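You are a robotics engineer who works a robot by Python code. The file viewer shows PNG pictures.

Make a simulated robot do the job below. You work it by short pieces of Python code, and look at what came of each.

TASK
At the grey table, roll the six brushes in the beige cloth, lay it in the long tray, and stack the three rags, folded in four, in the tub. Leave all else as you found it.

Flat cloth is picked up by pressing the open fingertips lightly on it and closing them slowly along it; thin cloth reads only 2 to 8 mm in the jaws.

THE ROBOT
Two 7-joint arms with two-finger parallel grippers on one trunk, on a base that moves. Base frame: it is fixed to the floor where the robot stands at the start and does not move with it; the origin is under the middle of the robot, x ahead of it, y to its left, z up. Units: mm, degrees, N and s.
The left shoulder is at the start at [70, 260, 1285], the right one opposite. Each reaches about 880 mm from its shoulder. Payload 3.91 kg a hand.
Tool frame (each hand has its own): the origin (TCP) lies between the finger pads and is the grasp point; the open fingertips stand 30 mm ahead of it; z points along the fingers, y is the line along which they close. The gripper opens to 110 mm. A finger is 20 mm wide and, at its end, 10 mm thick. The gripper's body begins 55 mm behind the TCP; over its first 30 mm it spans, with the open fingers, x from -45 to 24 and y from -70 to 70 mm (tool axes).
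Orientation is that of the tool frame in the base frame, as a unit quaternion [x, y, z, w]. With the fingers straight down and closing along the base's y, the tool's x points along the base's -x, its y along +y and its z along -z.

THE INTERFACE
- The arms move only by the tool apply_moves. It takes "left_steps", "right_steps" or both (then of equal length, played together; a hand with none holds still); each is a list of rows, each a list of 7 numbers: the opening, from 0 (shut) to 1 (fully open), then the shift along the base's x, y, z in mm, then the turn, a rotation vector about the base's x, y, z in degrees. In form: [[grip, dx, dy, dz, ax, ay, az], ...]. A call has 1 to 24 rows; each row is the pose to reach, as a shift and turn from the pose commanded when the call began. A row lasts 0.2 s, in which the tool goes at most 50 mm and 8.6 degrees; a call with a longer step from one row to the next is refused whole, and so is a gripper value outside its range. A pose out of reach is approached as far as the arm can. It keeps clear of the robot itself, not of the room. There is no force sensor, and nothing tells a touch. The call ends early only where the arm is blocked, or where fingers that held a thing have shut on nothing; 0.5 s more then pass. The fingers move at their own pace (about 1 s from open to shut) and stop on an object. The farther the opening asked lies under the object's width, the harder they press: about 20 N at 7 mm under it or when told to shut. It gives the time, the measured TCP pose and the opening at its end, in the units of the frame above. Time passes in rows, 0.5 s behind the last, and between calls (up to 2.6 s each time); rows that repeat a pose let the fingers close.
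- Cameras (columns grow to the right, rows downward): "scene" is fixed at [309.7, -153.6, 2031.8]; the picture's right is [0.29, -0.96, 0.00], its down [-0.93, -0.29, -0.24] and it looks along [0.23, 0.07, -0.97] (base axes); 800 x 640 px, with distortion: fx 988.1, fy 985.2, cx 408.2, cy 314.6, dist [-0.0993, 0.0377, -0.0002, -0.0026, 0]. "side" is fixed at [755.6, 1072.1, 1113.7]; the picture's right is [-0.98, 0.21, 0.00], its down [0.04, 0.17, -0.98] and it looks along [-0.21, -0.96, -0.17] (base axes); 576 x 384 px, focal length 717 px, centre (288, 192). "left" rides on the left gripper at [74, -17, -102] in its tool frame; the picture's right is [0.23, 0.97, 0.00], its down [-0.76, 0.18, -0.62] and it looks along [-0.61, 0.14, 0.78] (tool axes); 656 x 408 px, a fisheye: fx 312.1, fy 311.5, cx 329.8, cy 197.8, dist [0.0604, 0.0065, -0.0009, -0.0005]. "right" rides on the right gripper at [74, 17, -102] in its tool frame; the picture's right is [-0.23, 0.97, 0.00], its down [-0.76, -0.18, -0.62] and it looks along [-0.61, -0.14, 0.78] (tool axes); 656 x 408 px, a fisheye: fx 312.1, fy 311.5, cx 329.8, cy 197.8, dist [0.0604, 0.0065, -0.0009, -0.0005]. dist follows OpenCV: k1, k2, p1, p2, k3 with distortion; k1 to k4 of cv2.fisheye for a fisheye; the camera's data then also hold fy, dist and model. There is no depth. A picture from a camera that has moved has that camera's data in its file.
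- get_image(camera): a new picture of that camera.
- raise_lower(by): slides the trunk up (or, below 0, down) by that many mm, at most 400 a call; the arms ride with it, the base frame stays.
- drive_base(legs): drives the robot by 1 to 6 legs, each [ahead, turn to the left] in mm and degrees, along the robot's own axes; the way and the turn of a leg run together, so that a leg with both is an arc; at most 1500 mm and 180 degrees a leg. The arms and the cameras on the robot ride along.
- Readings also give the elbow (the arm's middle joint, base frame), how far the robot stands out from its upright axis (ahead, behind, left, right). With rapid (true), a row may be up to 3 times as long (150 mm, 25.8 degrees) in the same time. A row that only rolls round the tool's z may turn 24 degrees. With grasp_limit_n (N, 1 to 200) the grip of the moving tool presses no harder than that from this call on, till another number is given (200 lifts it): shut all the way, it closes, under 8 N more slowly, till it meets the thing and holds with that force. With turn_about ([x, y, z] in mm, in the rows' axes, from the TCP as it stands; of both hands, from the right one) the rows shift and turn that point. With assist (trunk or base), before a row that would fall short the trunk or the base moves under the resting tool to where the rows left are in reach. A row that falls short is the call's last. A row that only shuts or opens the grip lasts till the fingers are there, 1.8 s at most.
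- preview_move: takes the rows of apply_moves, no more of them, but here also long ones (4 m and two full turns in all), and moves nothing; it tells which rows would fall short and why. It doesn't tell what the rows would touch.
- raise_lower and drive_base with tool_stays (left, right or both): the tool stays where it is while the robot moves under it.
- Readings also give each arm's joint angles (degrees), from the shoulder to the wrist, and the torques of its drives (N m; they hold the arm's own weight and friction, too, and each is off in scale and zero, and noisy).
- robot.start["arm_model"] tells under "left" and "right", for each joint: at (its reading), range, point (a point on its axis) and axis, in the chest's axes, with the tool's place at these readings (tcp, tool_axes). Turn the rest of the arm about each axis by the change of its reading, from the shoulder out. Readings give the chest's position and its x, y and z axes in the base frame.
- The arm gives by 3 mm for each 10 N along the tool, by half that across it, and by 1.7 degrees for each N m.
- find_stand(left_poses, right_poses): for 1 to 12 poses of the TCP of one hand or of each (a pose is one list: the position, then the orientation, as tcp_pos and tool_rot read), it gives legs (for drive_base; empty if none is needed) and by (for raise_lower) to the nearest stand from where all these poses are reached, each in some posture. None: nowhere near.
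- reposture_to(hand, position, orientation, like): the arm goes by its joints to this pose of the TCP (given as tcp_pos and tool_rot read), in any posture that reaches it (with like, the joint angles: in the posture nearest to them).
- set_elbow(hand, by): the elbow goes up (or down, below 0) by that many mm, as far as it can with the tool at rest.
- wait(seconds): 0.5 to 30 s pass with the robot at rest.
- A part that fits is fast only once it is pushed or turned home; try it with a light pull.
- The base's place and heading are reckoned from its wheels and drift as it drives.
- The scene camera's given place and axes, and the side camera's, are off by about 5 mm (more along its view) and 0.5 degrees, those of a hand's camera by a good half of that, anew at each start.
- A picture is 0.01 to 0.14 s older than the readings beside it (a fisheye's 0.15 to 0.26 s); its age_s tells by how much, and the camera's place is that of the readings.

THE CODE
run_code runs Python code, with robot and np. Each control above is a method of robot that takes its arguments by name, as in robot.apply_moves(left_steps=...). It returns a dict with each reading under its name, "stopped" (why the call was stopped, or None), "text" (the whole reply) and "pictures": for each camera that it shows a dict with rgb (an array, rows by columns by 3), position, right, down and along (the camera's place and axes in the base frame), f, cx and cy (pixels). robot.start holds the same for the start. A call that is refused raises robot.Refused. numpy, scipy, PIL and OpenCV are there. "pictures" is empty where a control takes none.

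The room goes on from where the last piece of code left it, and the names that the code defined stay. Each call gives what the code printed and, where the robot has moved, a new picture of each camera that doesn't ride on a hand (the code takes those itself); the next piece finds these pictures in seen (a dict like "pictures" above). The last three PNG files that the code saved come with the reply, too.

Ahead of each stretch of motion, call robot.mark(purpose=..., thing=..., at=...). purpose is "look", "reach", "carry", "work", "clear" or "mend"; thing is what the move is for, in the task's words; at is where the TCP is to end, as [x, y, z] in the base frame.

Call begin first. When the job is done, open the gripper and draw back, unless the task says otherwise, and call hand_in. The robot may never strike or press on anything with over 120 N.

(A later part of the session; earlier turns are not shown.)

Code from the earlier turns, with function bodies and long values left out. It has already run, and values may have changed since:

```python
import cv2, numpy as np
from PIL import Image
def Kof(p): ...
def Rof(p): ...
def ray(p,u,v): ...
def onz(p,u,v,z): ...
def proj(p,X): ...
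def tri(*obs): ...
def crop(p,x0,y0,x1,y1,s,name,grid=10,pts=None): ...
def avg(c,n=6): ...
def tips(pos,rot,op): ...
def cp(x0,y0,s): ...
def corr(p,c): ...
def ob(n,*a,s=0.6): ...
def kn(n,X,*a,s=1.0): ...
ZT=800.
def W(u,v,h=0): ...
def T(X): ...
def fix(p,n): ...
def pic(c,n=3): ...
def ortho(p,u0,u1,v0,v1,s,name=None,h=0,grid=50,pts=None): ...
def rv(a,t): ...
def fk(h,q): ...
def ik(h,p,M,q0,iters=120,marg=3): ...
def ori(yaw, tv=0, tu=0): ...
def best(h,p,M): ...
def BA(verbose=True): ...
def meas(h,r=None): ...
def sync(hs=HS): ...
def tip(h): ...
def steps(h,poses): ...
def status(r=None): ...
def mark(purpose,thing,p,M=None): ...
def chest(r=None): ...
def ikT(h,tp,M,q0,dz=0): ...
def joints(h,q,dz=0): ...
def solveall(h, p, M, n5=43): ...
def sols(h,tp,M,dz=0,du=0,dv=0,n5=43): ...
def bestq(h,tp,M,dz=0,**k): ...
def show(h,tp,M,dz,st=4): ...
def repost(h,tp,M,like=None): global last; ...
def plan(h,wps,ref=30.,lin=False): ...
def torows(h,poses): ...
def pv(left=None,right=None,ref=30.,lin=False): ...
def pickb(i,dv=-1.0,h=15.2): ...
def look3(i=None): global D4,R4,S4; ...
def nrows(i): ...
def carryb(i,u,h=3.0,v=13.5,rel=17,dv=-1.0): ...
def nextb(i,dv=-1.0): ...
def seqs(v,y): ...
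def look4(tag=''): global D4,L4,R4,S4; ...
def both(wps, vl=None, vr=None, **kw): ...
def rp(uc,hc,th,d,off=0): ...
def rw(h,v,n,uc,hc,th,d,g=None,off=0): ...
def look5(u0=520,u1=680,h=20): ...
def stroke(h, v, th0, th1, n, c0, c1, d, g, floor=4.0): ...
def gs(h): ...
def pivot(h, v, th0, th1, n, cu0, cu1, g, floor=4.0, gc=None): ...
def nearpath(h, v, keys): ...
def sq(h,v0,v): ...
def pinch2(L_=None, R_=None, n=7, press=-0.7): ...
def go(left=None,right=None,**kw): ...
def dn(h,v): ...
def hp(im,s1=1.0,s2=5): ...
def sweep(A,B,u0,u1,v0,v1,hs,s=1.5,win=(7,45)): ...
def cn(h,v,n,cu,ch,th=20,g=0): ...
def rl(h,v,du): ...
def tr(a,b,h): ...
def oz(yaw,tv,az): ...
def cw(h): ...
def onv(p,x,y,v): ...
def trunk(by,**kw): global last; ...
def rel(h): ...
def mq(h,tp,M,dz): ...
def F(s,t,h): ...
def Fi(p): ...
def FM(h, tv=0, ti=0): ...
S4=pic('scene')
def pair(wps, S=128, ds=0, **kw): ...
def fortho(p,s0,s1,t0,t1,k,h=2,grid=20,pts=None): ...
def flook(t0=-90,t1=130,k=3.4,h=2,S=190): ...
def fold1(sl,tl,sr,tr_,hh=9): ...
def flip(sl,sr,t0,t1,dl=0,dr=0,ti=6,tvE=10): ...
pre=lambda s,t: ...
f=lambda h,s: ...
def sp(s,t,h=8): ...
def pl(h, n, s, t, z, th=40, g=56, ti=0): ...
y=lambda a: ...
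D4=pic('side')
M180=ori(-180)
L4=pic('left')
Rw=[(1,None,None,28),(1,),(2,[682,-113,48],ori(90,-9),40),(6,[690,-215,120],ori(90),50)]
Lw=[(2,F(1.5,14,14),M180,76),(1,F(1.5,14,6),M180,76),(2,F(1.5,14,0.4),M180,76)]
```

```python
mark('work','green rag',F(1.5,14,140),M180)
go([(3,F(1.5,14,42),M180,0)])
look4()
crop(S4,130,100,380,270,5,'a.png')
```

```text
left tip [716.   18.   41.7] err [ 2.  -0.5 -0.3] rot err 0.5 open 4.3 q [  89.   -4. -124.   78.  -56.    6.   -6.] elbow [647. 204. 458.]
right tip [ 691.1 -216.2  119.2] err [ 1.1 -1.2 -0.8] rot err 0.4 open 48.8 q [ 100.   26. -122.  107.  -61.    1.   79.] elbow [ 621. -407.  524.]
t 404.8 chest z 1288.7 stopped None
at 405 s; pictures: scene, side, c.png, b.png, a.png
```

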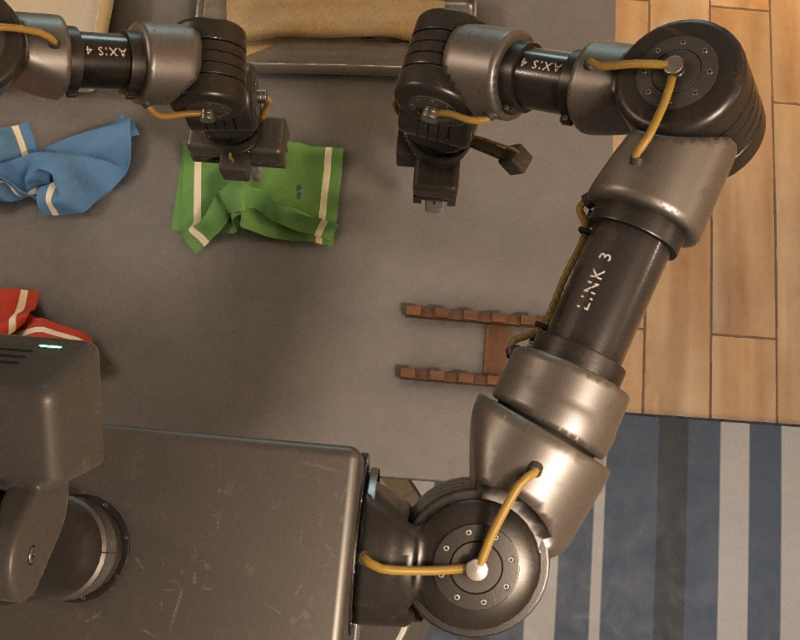

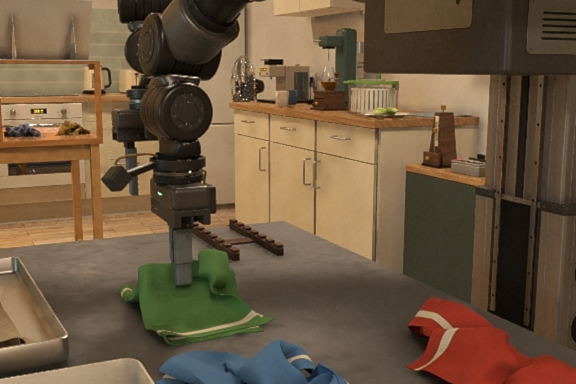

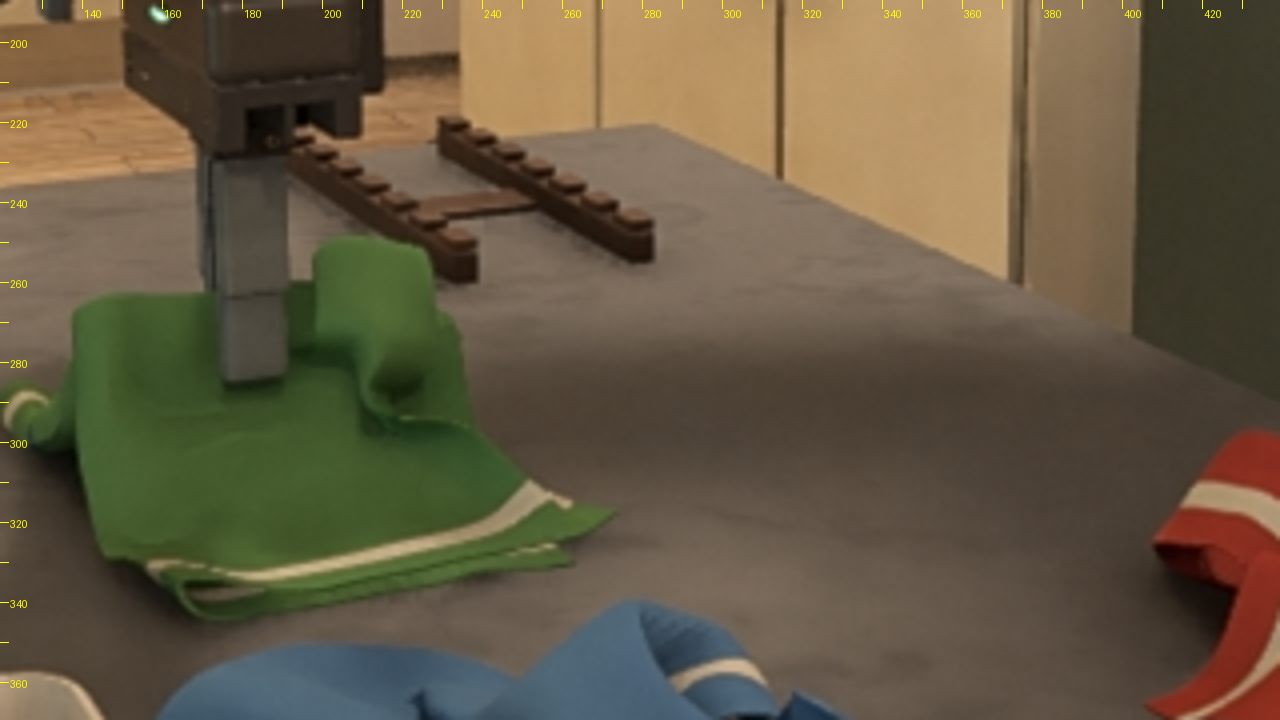

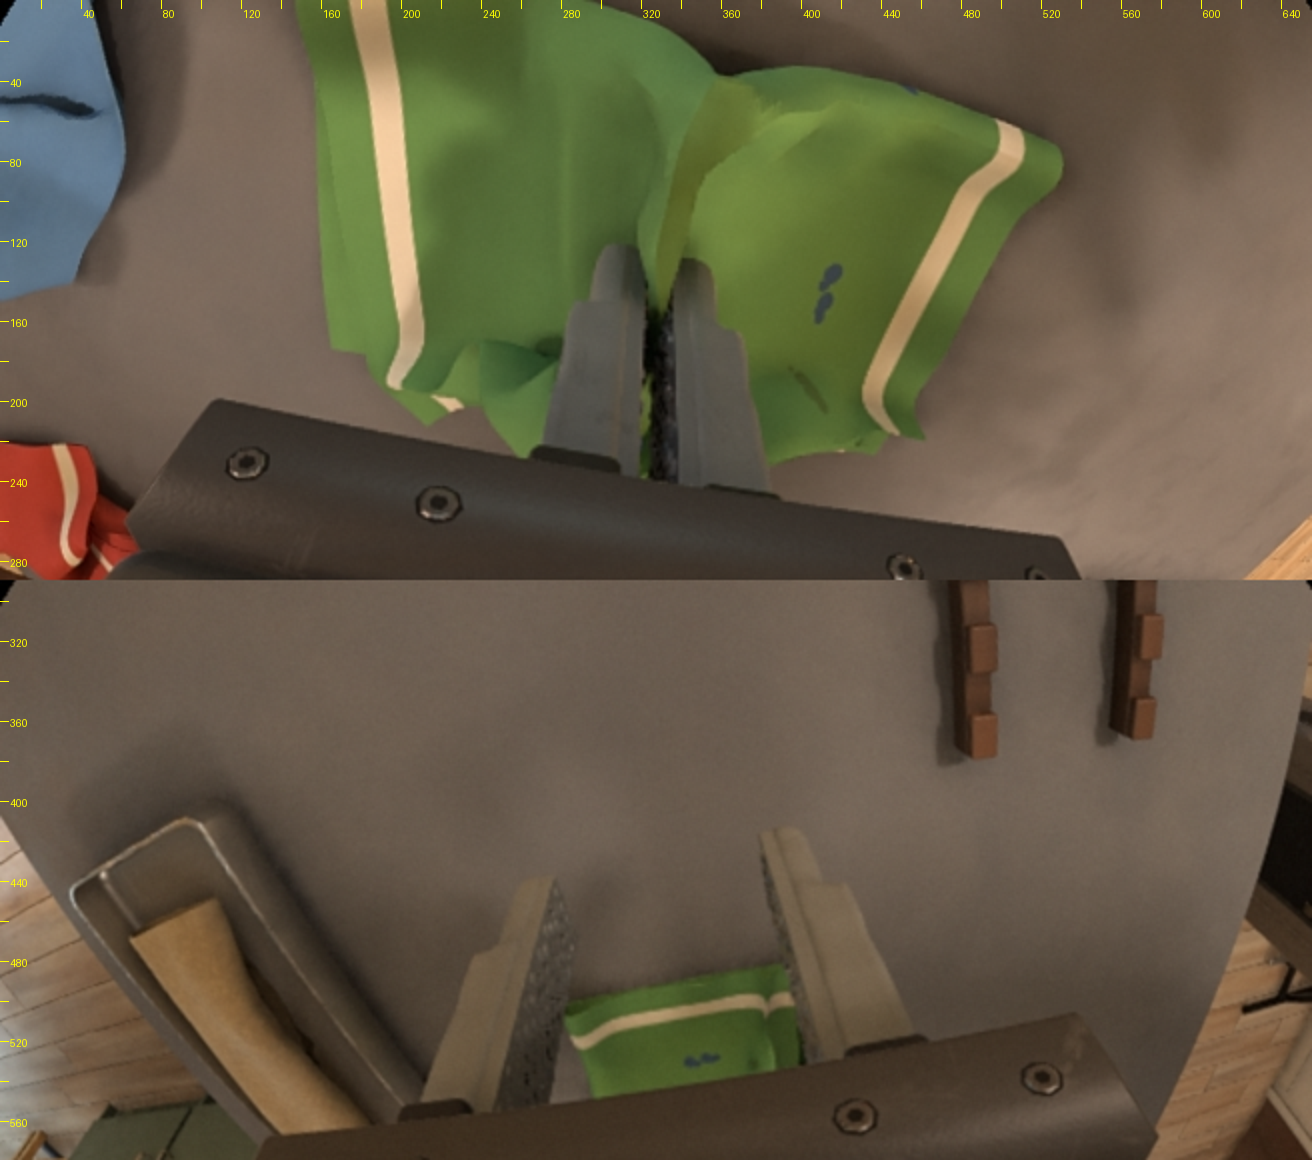

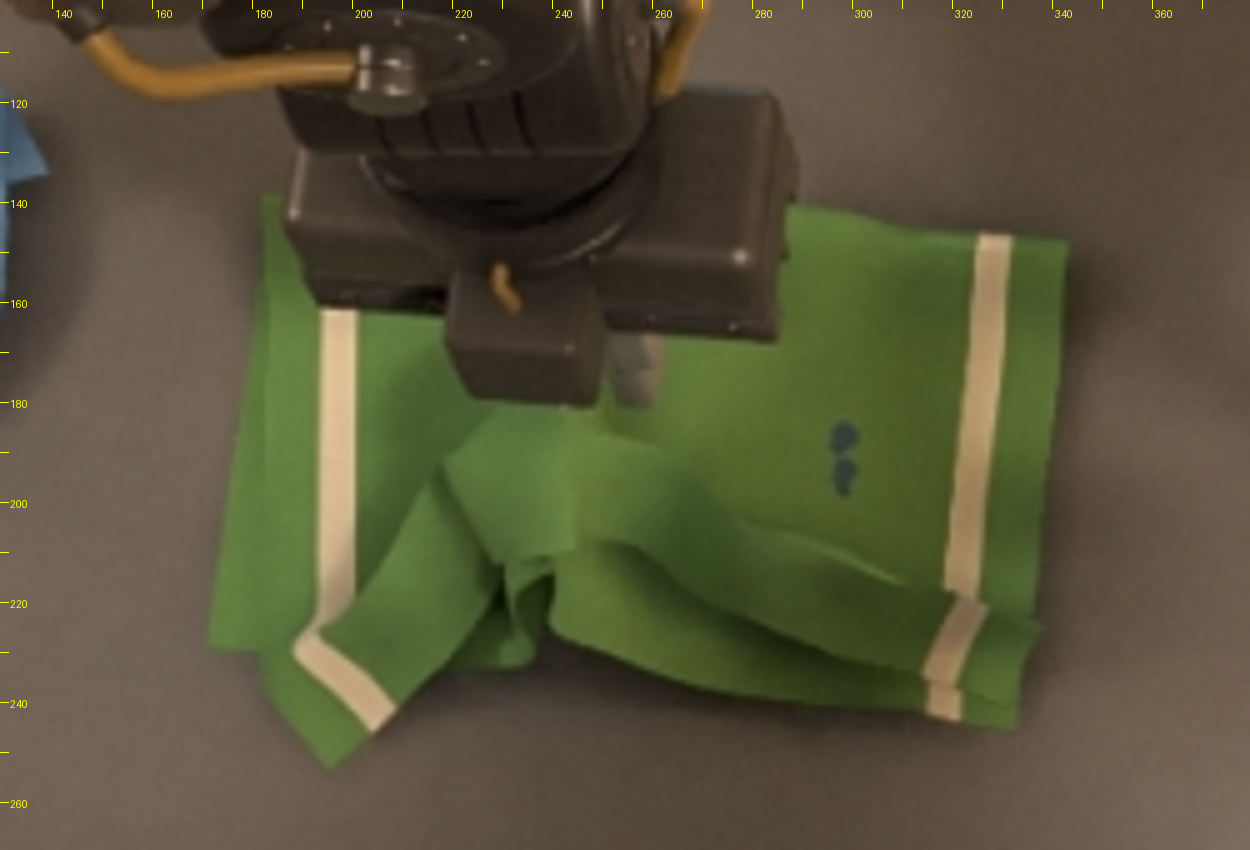

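```python
go([(5,F(1.5,14,150),M180,0)])
look4()
crop(S4,130,60,380,270,5,'a.png')
crop(D4,90,140,330,360,5,'c.png')
```

```text
left tip [715.2  18.3 149.8] err [ 1.2 -0.2 -0.2] rot err 0.6 open 4.3 q [ 100.   -1. -118.   88.  -63.   12.   -1.] elbow [646. 222. 539.]
right tip [ 691.3 -216.3  119.5] err [ 1.3 -1.3 -0.5] rot err 0.2 open 48.8 q [  99.   26. -122.  107.  -61.    0.   78.] elbow [ 621. -407.  525.]
t 406.4 chest z 1290.7 stopped None
at 407 s; pictures: scene, side, b.png, a.png, c.png
```

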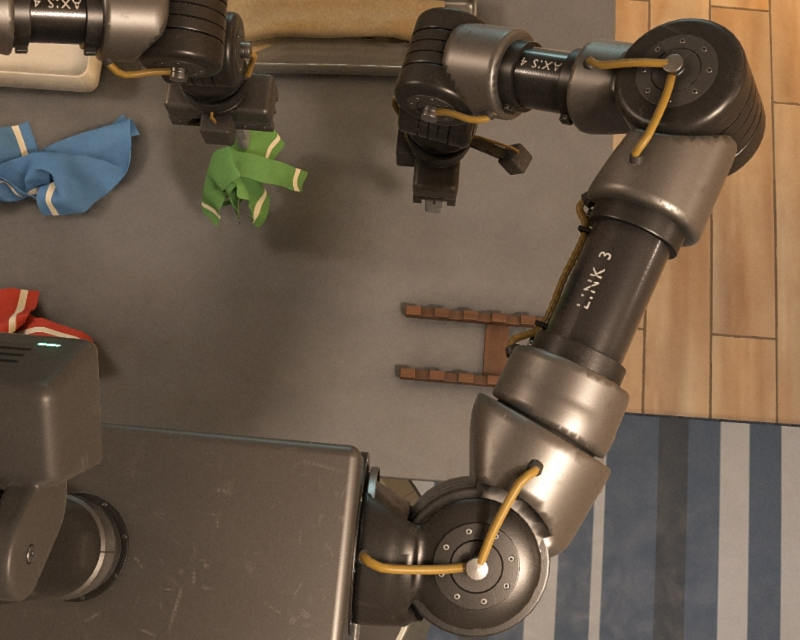

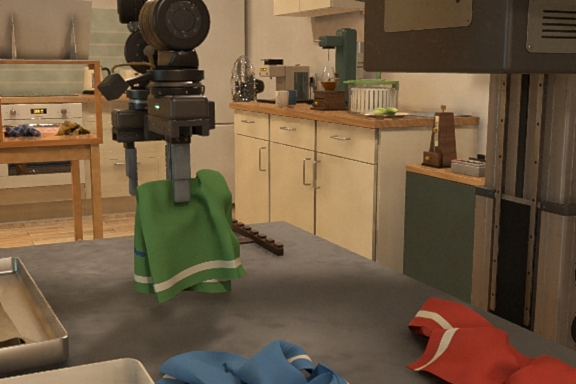

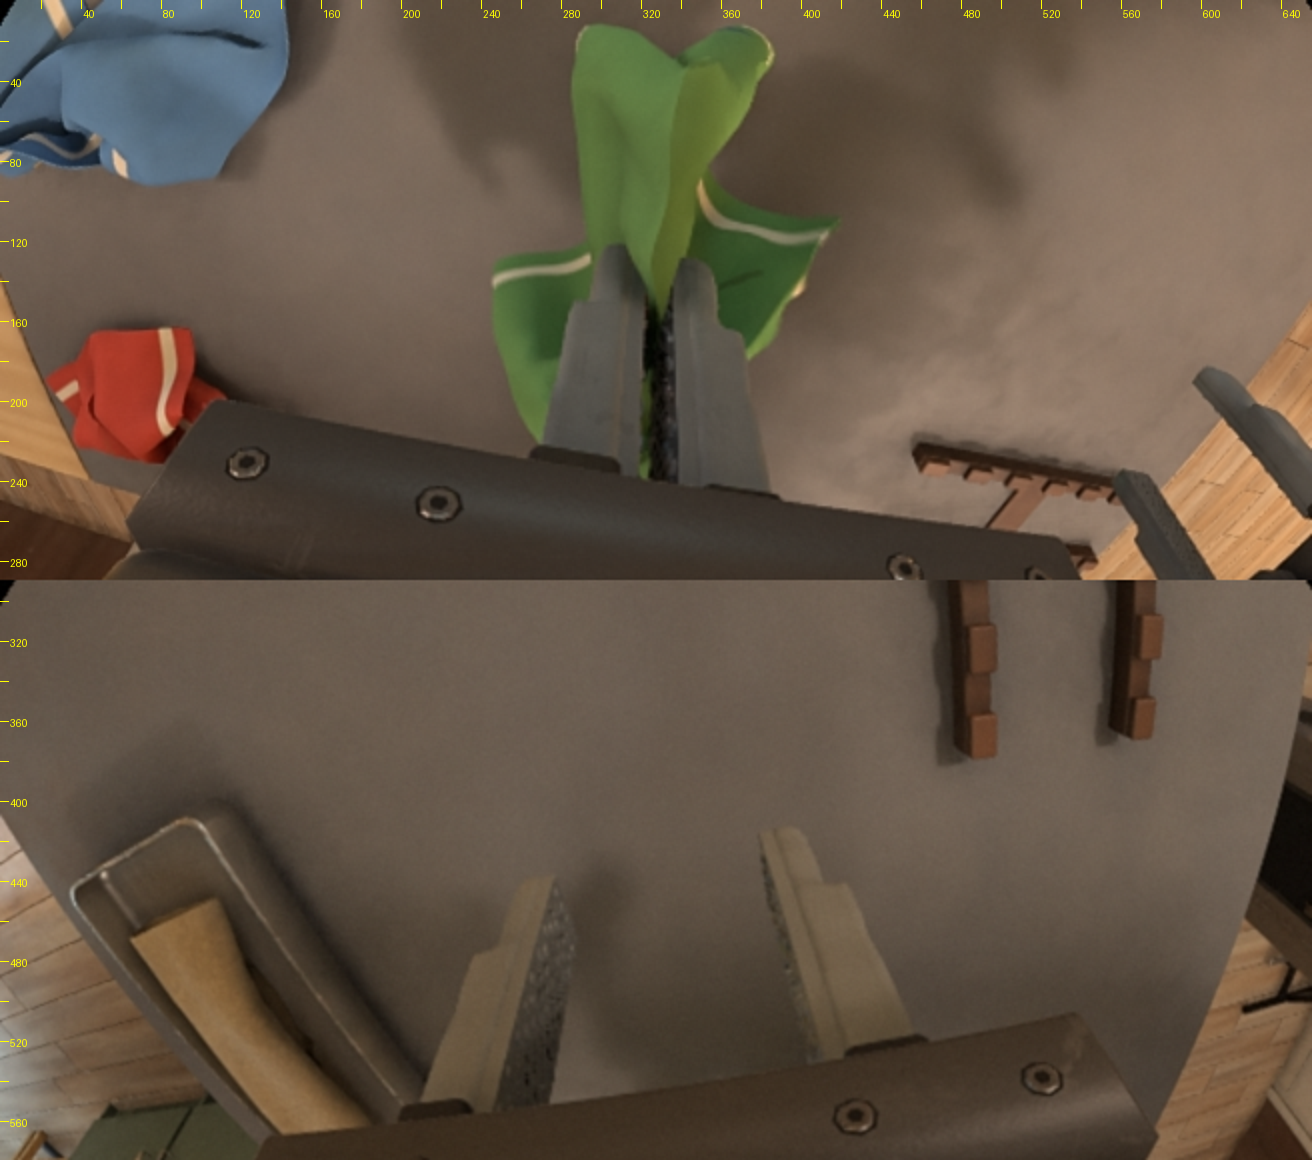

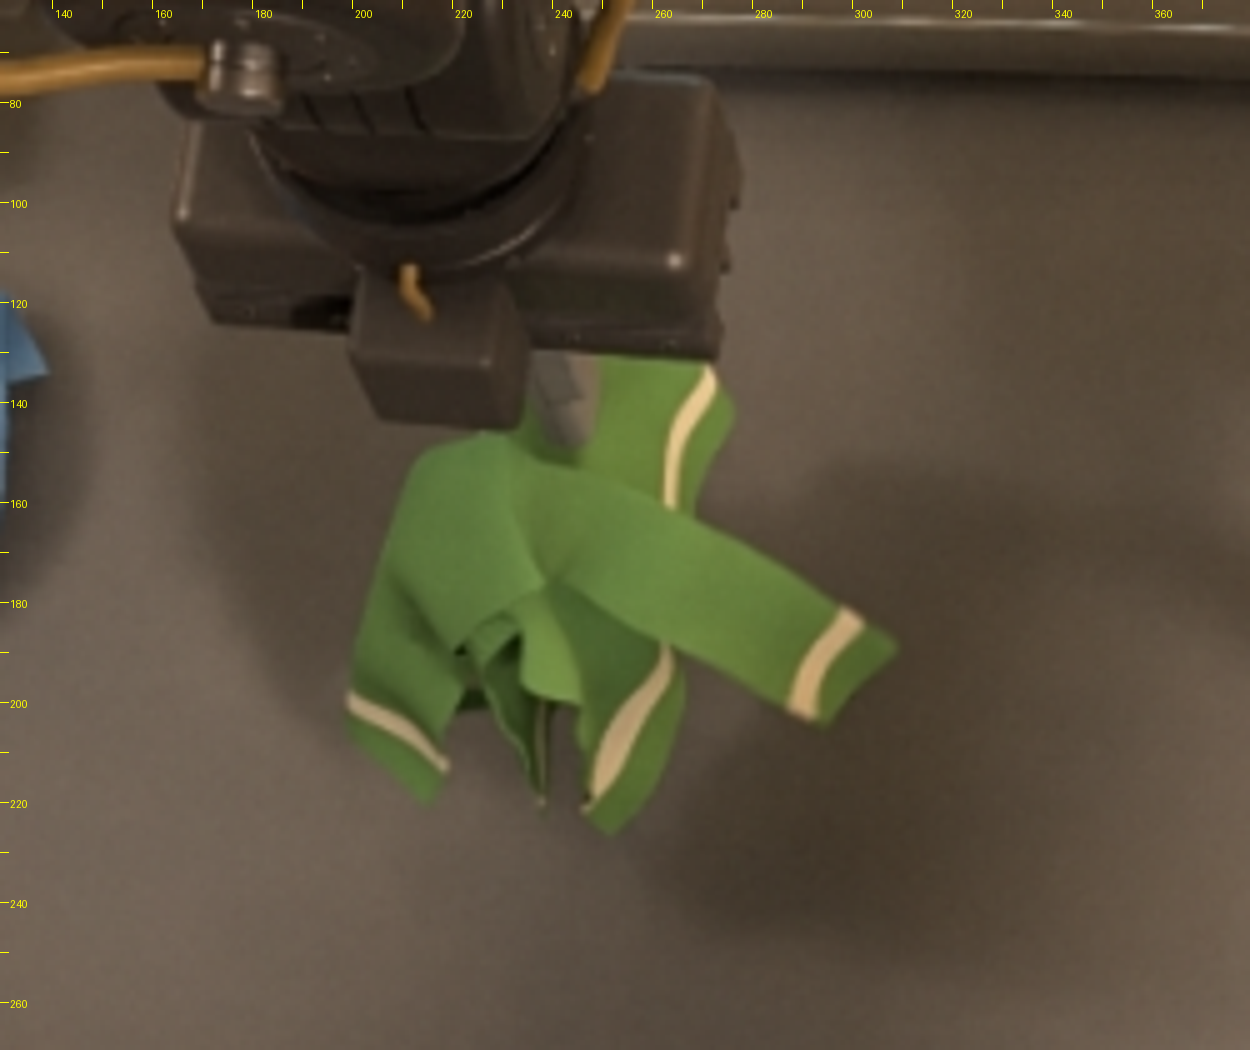

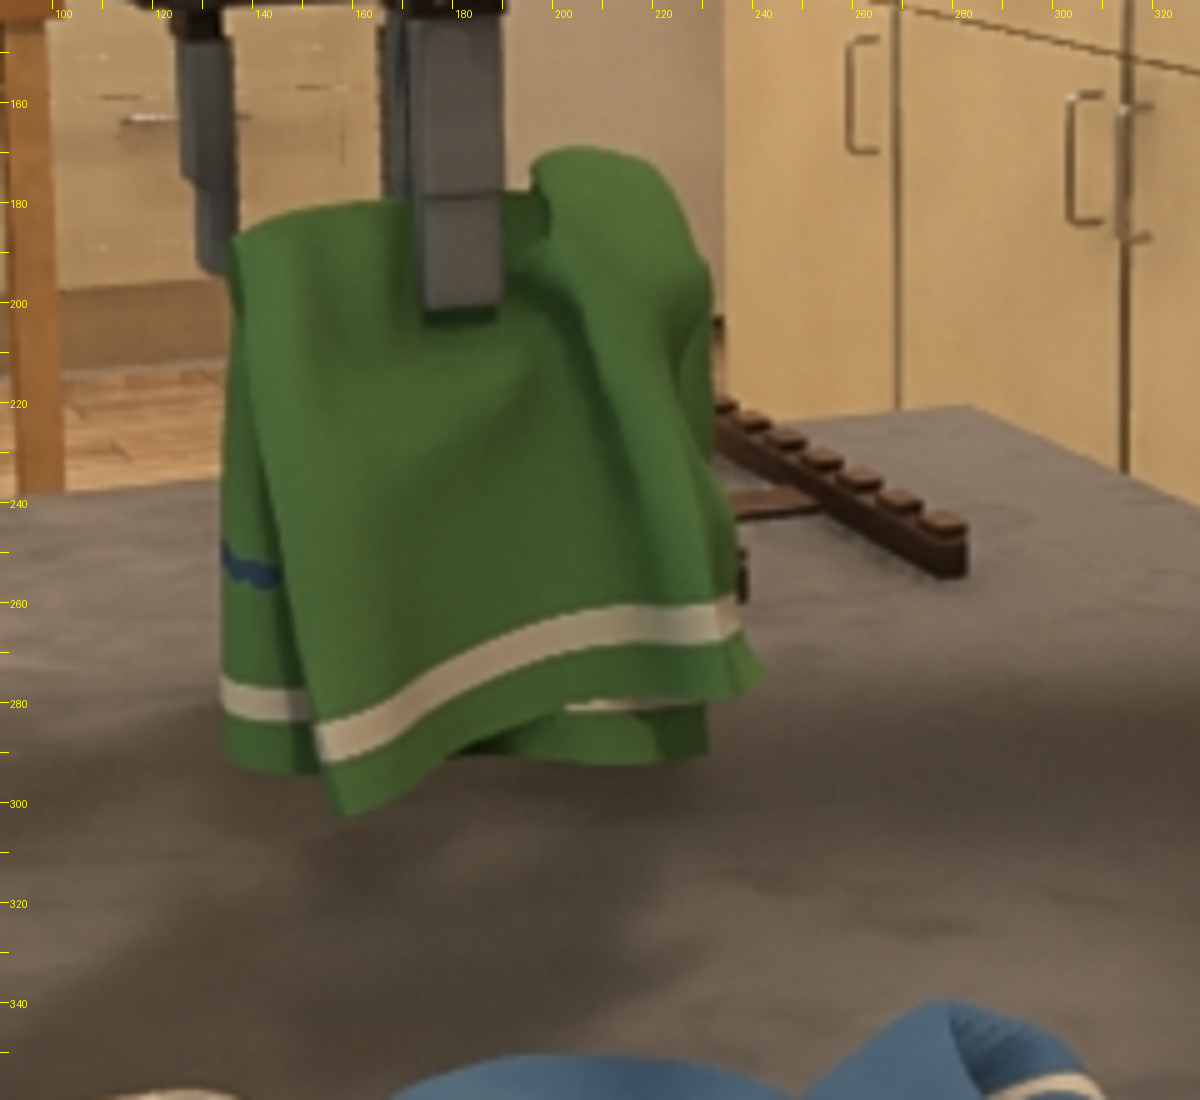

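```python
Lw=[(3,[735,50,180],ori(-163,7),0),(9,[900,290,200],ori(-108,30),0),(5,[992,345,182],ori(-90,40),0)]
Lw2=[(3,[992,345,132],ori(-90,40),0),(3,[962,350,104],ori(-90,37),0),(3,[920,355,58],ori(-90,33),0),(3,[890,358,22],ori(-90,30),0)]
if pv(Lw+Lw2):
    mark('carry','green rag',Lw2[-1][1],Lw2[-1][2])
    go(Lw)
    look4()
    crop(D4,0,80,200,384,4,'c.png')
    crop(L4,0,0,656,408,2,'b.png',grid=20)
```

```text
left 29 rows; max step 37.9 mm 6.6 deg
every row is in reach
left tip [993.8 344.6 181.5] err [ 1.8 -0.4 -0.5] rot err 0.2 open 4.3 q [  91.   34. -113.   65.  -37.  -12.   32.] elbow [604. 440. 480.]
right tip [ 691.2 -216.3  119.2] err [ 1.2 -1.3 -0.8] rot err 0.2 open 48.8 q [  99.   26. -122.  107.  -61.    0.   78.] elbow [ 621. -407.  525.]
t 411.9 chest z 1289.5 stopped None
at 412 s; pictures: scene, side, c.png, b.png
```

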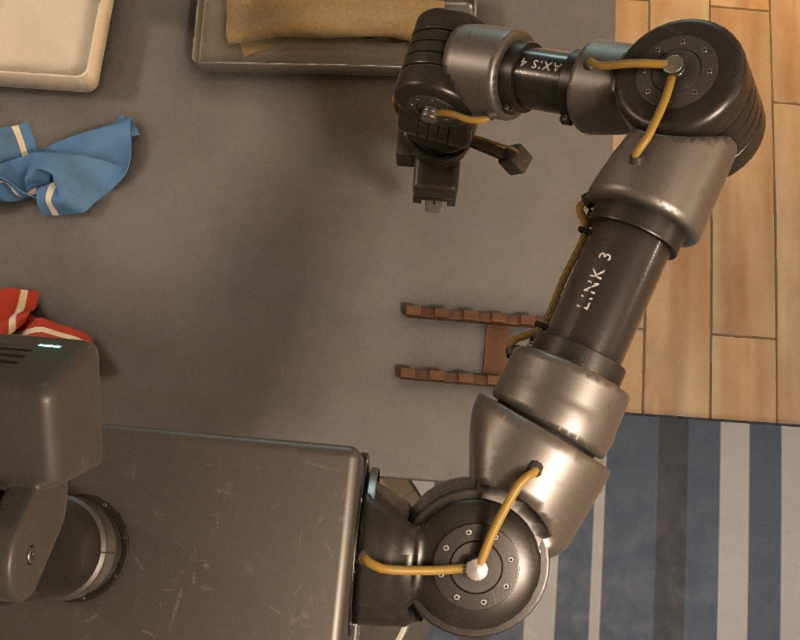

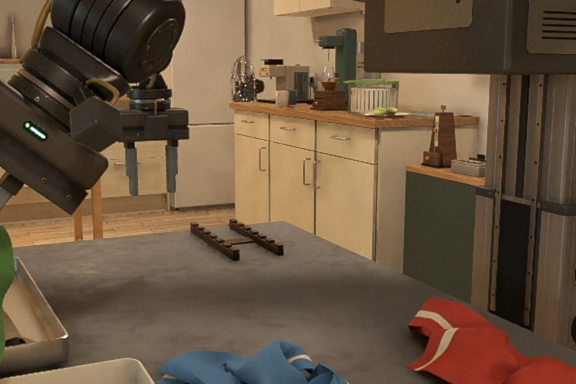

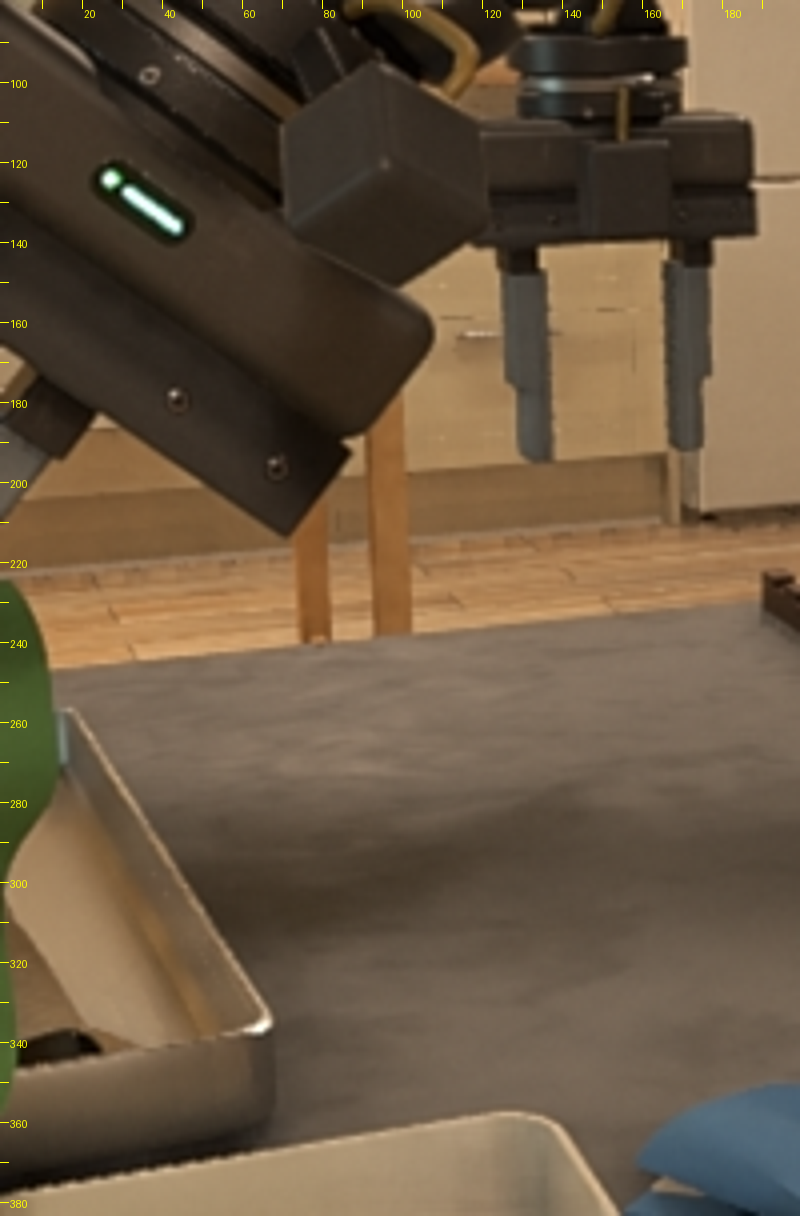

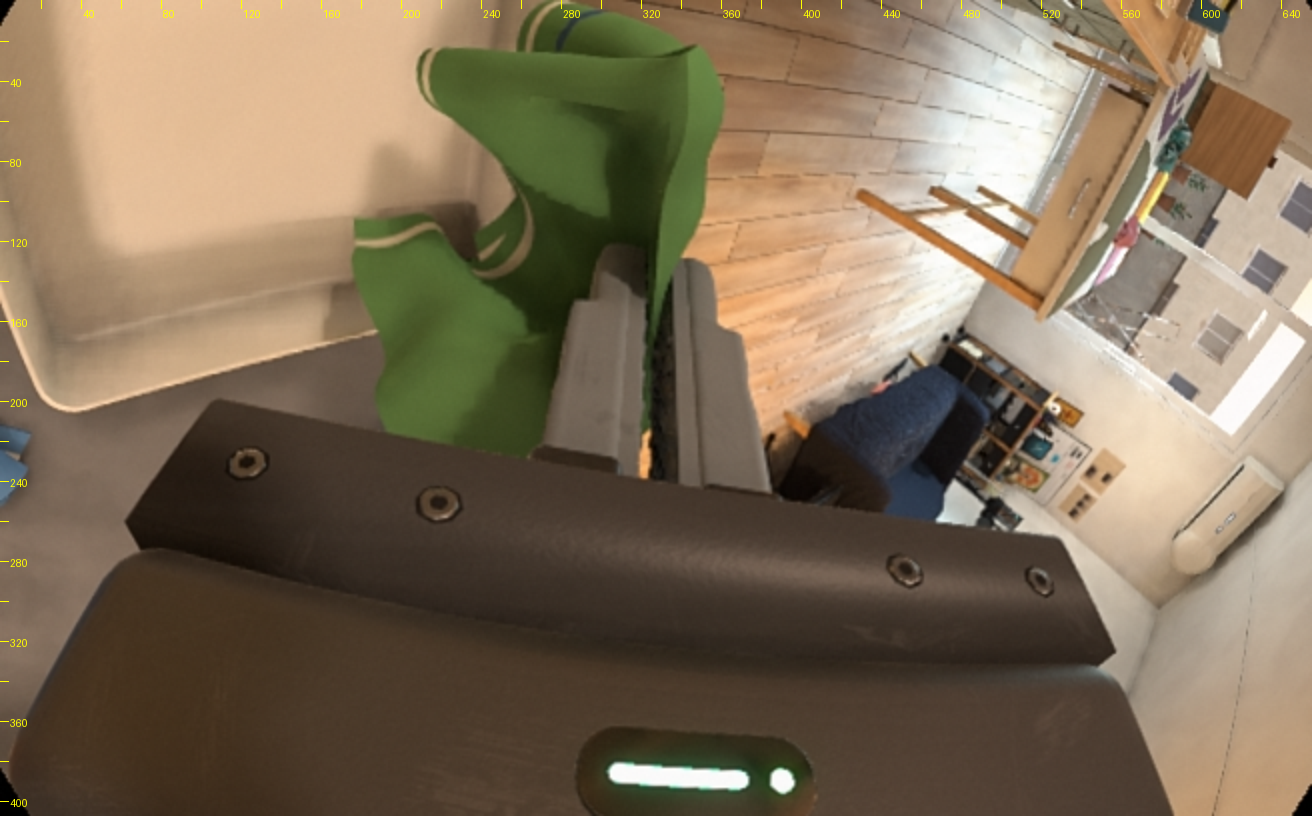

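```python
L4=pic('left')
for q in [(209,35),(262,15),(177,110),(237,138),(215,108)]:
    print(q,[T(onz(L4,*q,ZT+h)).round(0) for h in (55,70)])
for q in [(37,170),(55,125),(225,105),(22,20),(228,60)]:
    print('floor',q,T(onz(L4,*q,ZT+4)).round(0))
for q in [(35,205),(186,165)]:
    print('rim',q,T(onz(L4,*q,ZT+50)).round(0))
crop(L4,0,0,380,260,3,'b.png',grid=20)
```

```text
(209, 35) [array([982., 365.,  55.]), array([977., 368.,  70.])]
(262, 15) [array([1023.,  381.,   55.]), array([1014.,  383.,   70.])]
(177, 110) [array([960., 309.,  55.]), array([955., 316.,  70.])]
(237, 138) [array([1013.,  274.,   55.]), array([1005.,  284.,   70.])]
(215, 108) [array([991., 306.,  55.]), array([985., 314.,  70.])]
floor (37, 170) [840. 255.   4.]
floor (55, 125) [866. 292.   4.]
floor (225, 105) [1023.  283.    4.]
floor (22, 20) [856. 377.   4.]
floor (228, 60) [1023.  329.    4.]
rim (35, 205) [839. 253.  50.]
rim (186, 165) [967. 254.  50.]
at 414 s; pictures: b.png
```

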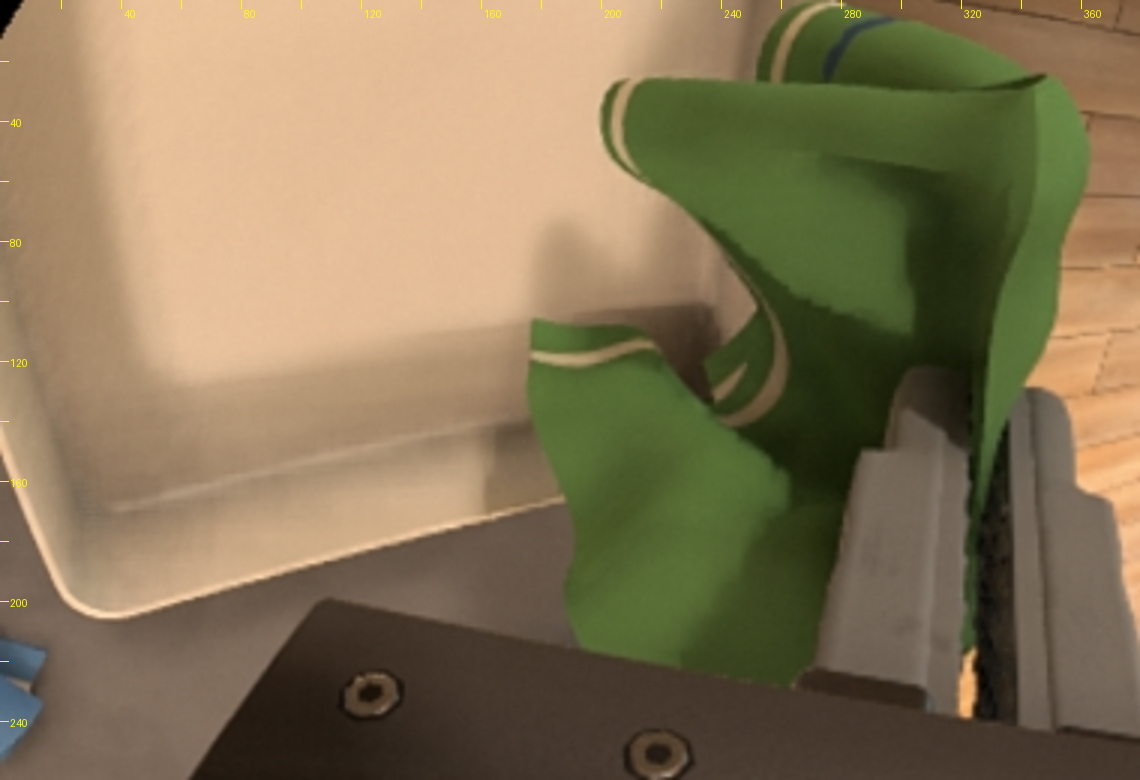

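```python
for u,h,tl in [(1050,175,50),(1060,175,55),(1060,145,55),(1070,150,60)]:
    print(u,h,tl); pv([(4,[u,335,h],ori(-90,tl),0)])
```

```text
1050 175 50
left 4 rows; max step 14.1 mm 2.5 deg
every row is in reach
1060 175 55
left 4 rows; max step 16.4 mm 3.8 deg
every row is in reach
1060 145 55
left 4 rows; max step 19.3 mm 3.8 deg
every row is in reach
1070 150 60
left 4 rows; max step 20.9 mm 5.0 deg
every row is in reach
at 414 s; pictures: scene, side
```

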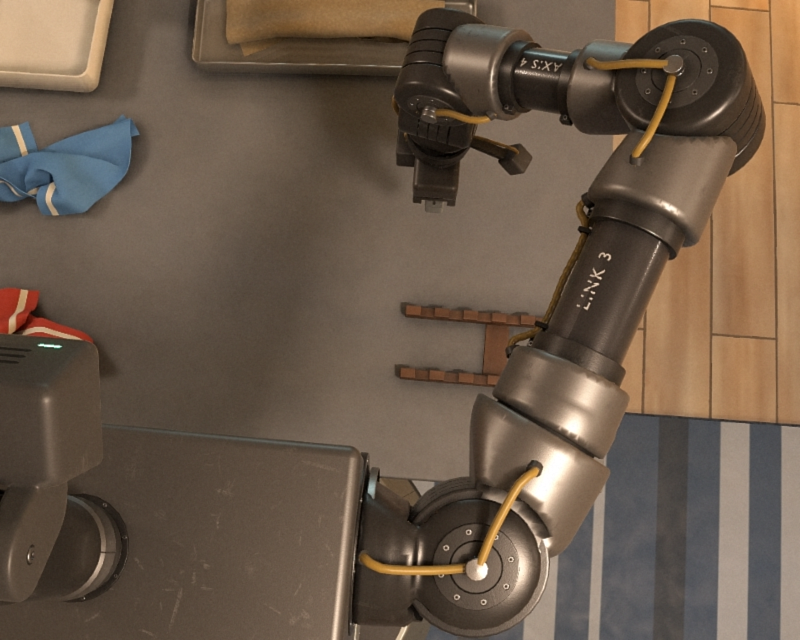

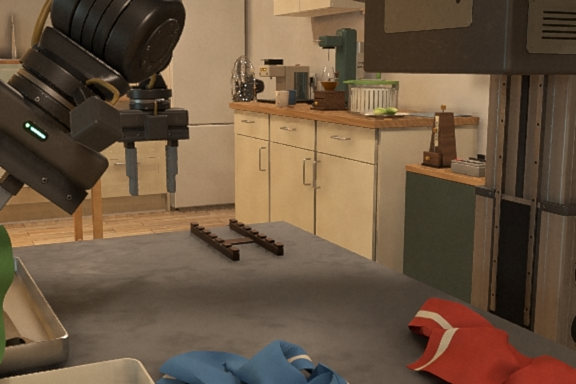

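```python
Lw=[(4,[1068,336,182],ori(-90,55),0),(2,[1068,336,146],ori(-90,55),0),(3,[1035,350,114],ori(-90,52),0),(3,[985,364,82],ori(-90,48),0)]
if pv(Lw):
    go(Lw)
    L4=pic('left');crop(L4,0,0,656,408,2,'b.png',grid=20)
```

```text
left 12 rows; max step 28.5 mm 3.8 deg
every row is in reach
left tip [985.9 364.   81.8] err [ 0.9 -0.  -0.2] rot err 0.5 open 4.3 q [  78.   36. -115.   63.  -15.  -18.   26.] elbow [586. 451. 404.]
right tip [ 691.1 -215.9  119.3] err [ 1.1 -0.9 -0.7] rot err 0.4 open 48.8 q [ 100.   26. -122.  107.  -61.    1.   79.] elbow [ 621. -407.  524.]
t 417.1 chest z 1288.5 stopped None
at 417 s; pictures: scene, side, b.png
```

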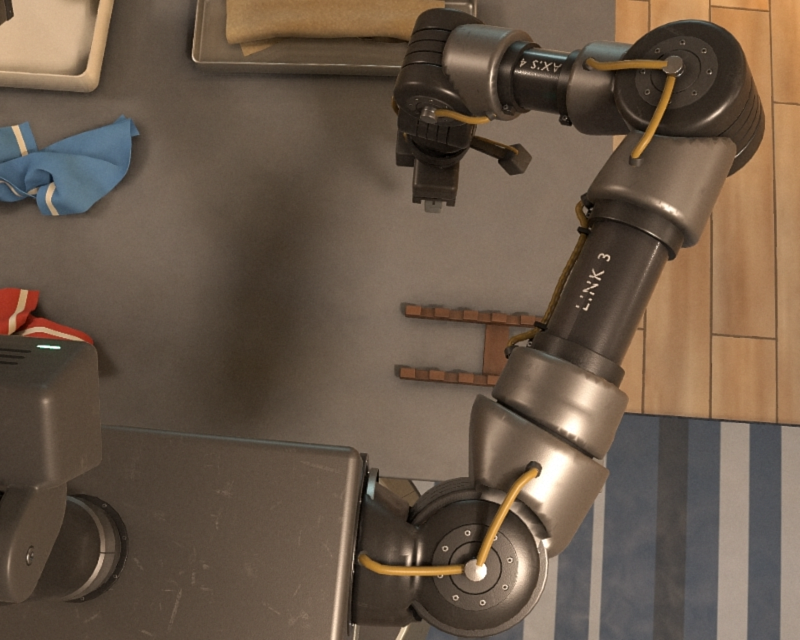

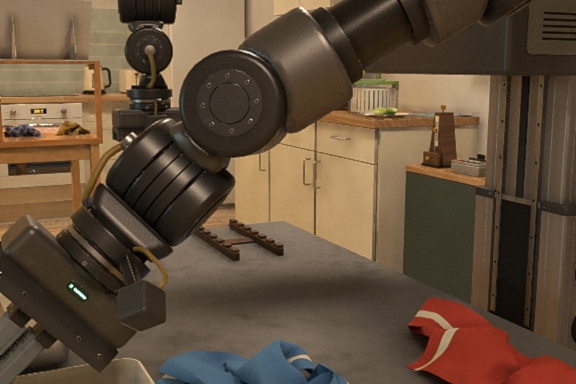

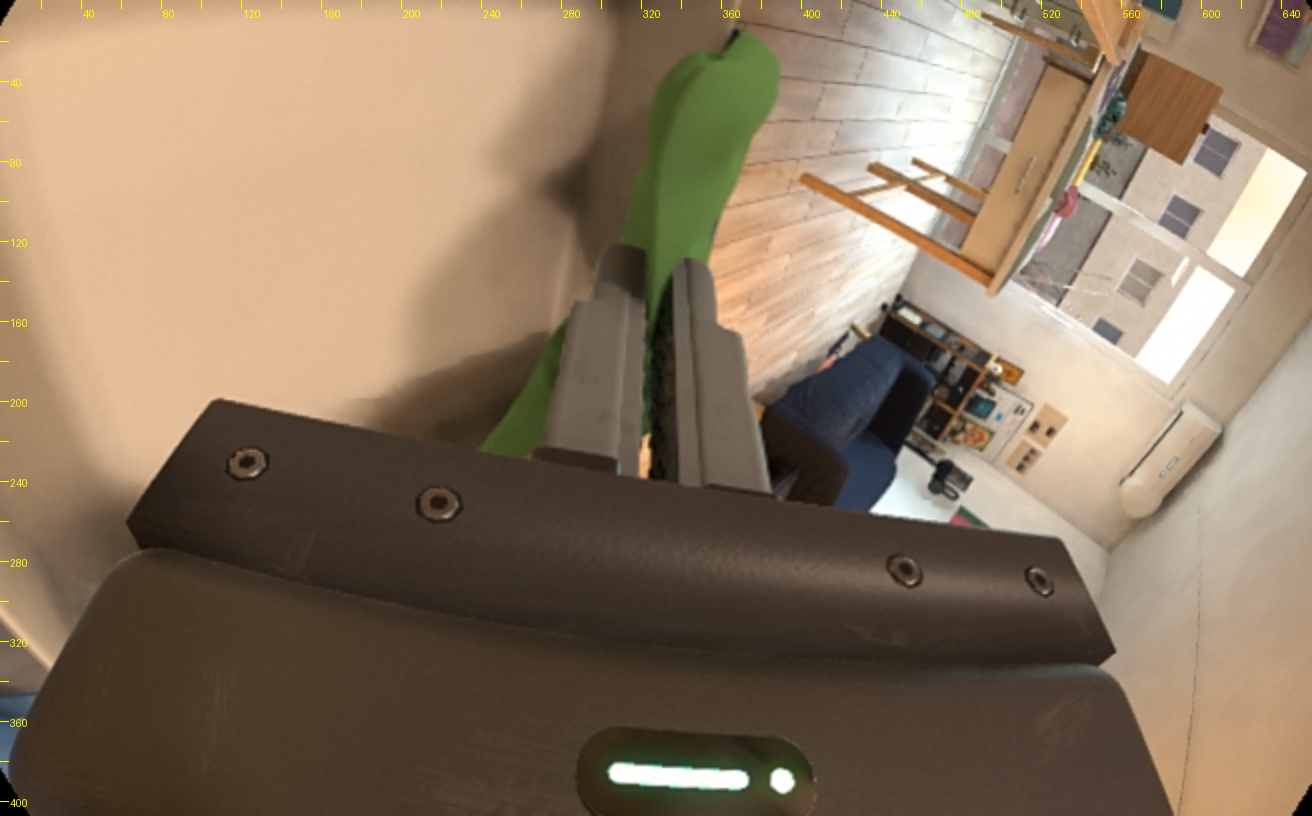

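```python
Lw=[(2,[945,366,56],ori(-90,42),0),(2,[914,365,34],ori(-90,35),0),(3,[888,362,19],ori(-90,30),0)]
if pv(Lw):
    go(Lw)
    L4=pic('left');crop(L4,0,0,656,408,2,'b.png',grid=20)
    ortho(L4,810,1060,235,475,3.5,'a.png',h=10,grid=20)
```

```text
left 7 rows; max step 23.7 mm 3.5 deg
every row is in reach
left tip [889.4 361.7  18.5] err [ 1.4 -0.3 -0.5] rot err 0.5 open 4.3 q [  78.   38. -116.   71.  -30.  -15.   33.] elbow [577. 465. 405.]
right tip [ 691.2 -216.2  119.2] err [ 1.2 -1.2 -0.8] rot err 0.4 open 48.8 q [  99.   26. -122.  107.  -61.    0.   79.] elbow [ 621. -407.  525.]
t 419.1 chest z 1289.2 stopped None
at 419 s; pictures: scene, side, b.png, a.png
```

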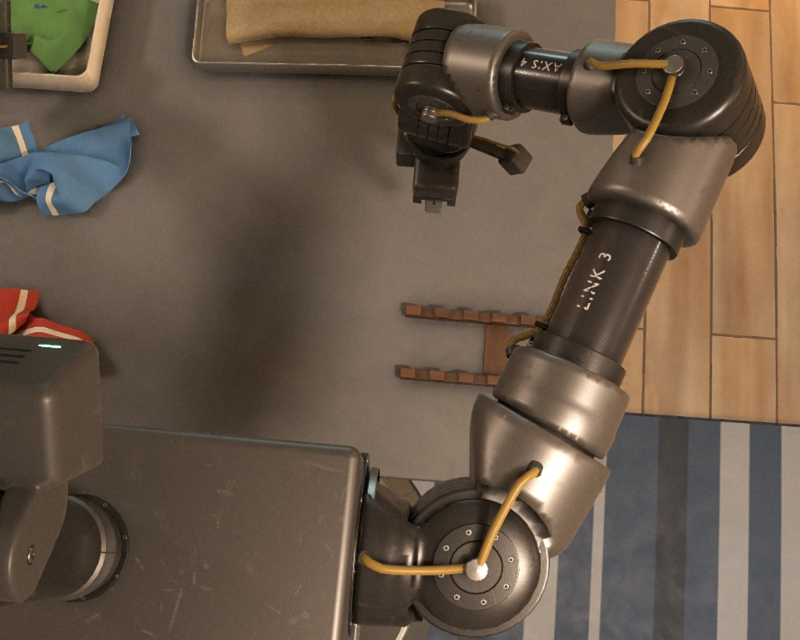

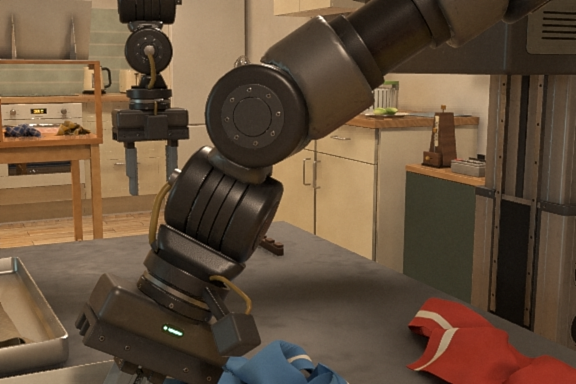

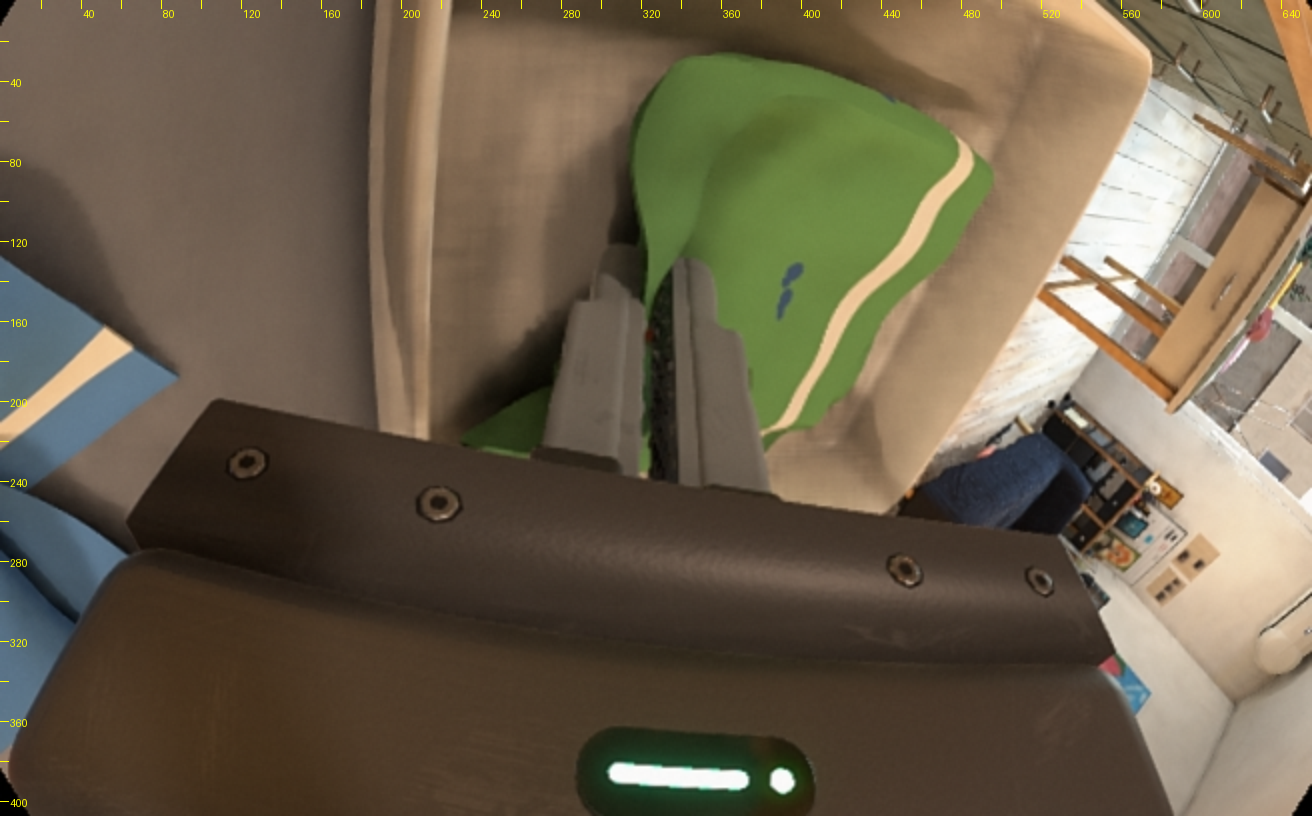

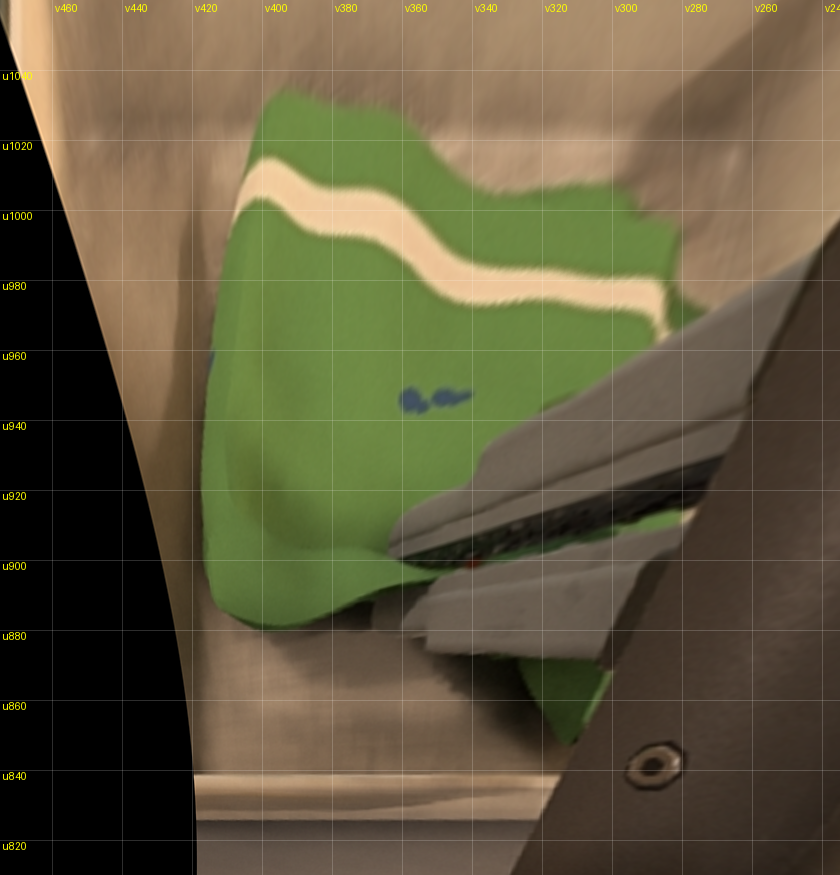

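```python
Lw=[(1,None,None,22),(1,),(2,[862,362,62],ori(-90,30),24),(3,[850,385,130],ori(-90,20),50)]
mark('clear','green rag',Lw[-1][1],Lw[-1][2])
go(Lw)
look4()
crop(L4,0,0,656,408,2,'b.png',grid=20)
ortho(L4,810,1060,235,475,3.5,'a.png',h=10,grid=20)
crop(S4,0,0,160,120,6,'c.png')
```

```text
left tip [850.7 384.4 129.6] err [ 0.7 -0.6 -0.4] rot err 0.8 open 50.3 q [  93.   44. -114.   82.  -53.   -6.   38.] elbow [563. 498. 488.]
right tip [ 691.3 -216.2  119. ] err [ 1.3 -1.2 -1. ] rot err 0.4 open 48.8 q [  99.   26. -122.  107.  -61.    0.   79.] elbow [ 621. -407.  525.]
t 421.5 chest z 1289.4 stopped None
at 421 s; pictures: scene, side, b.png, a.png, c.png
```

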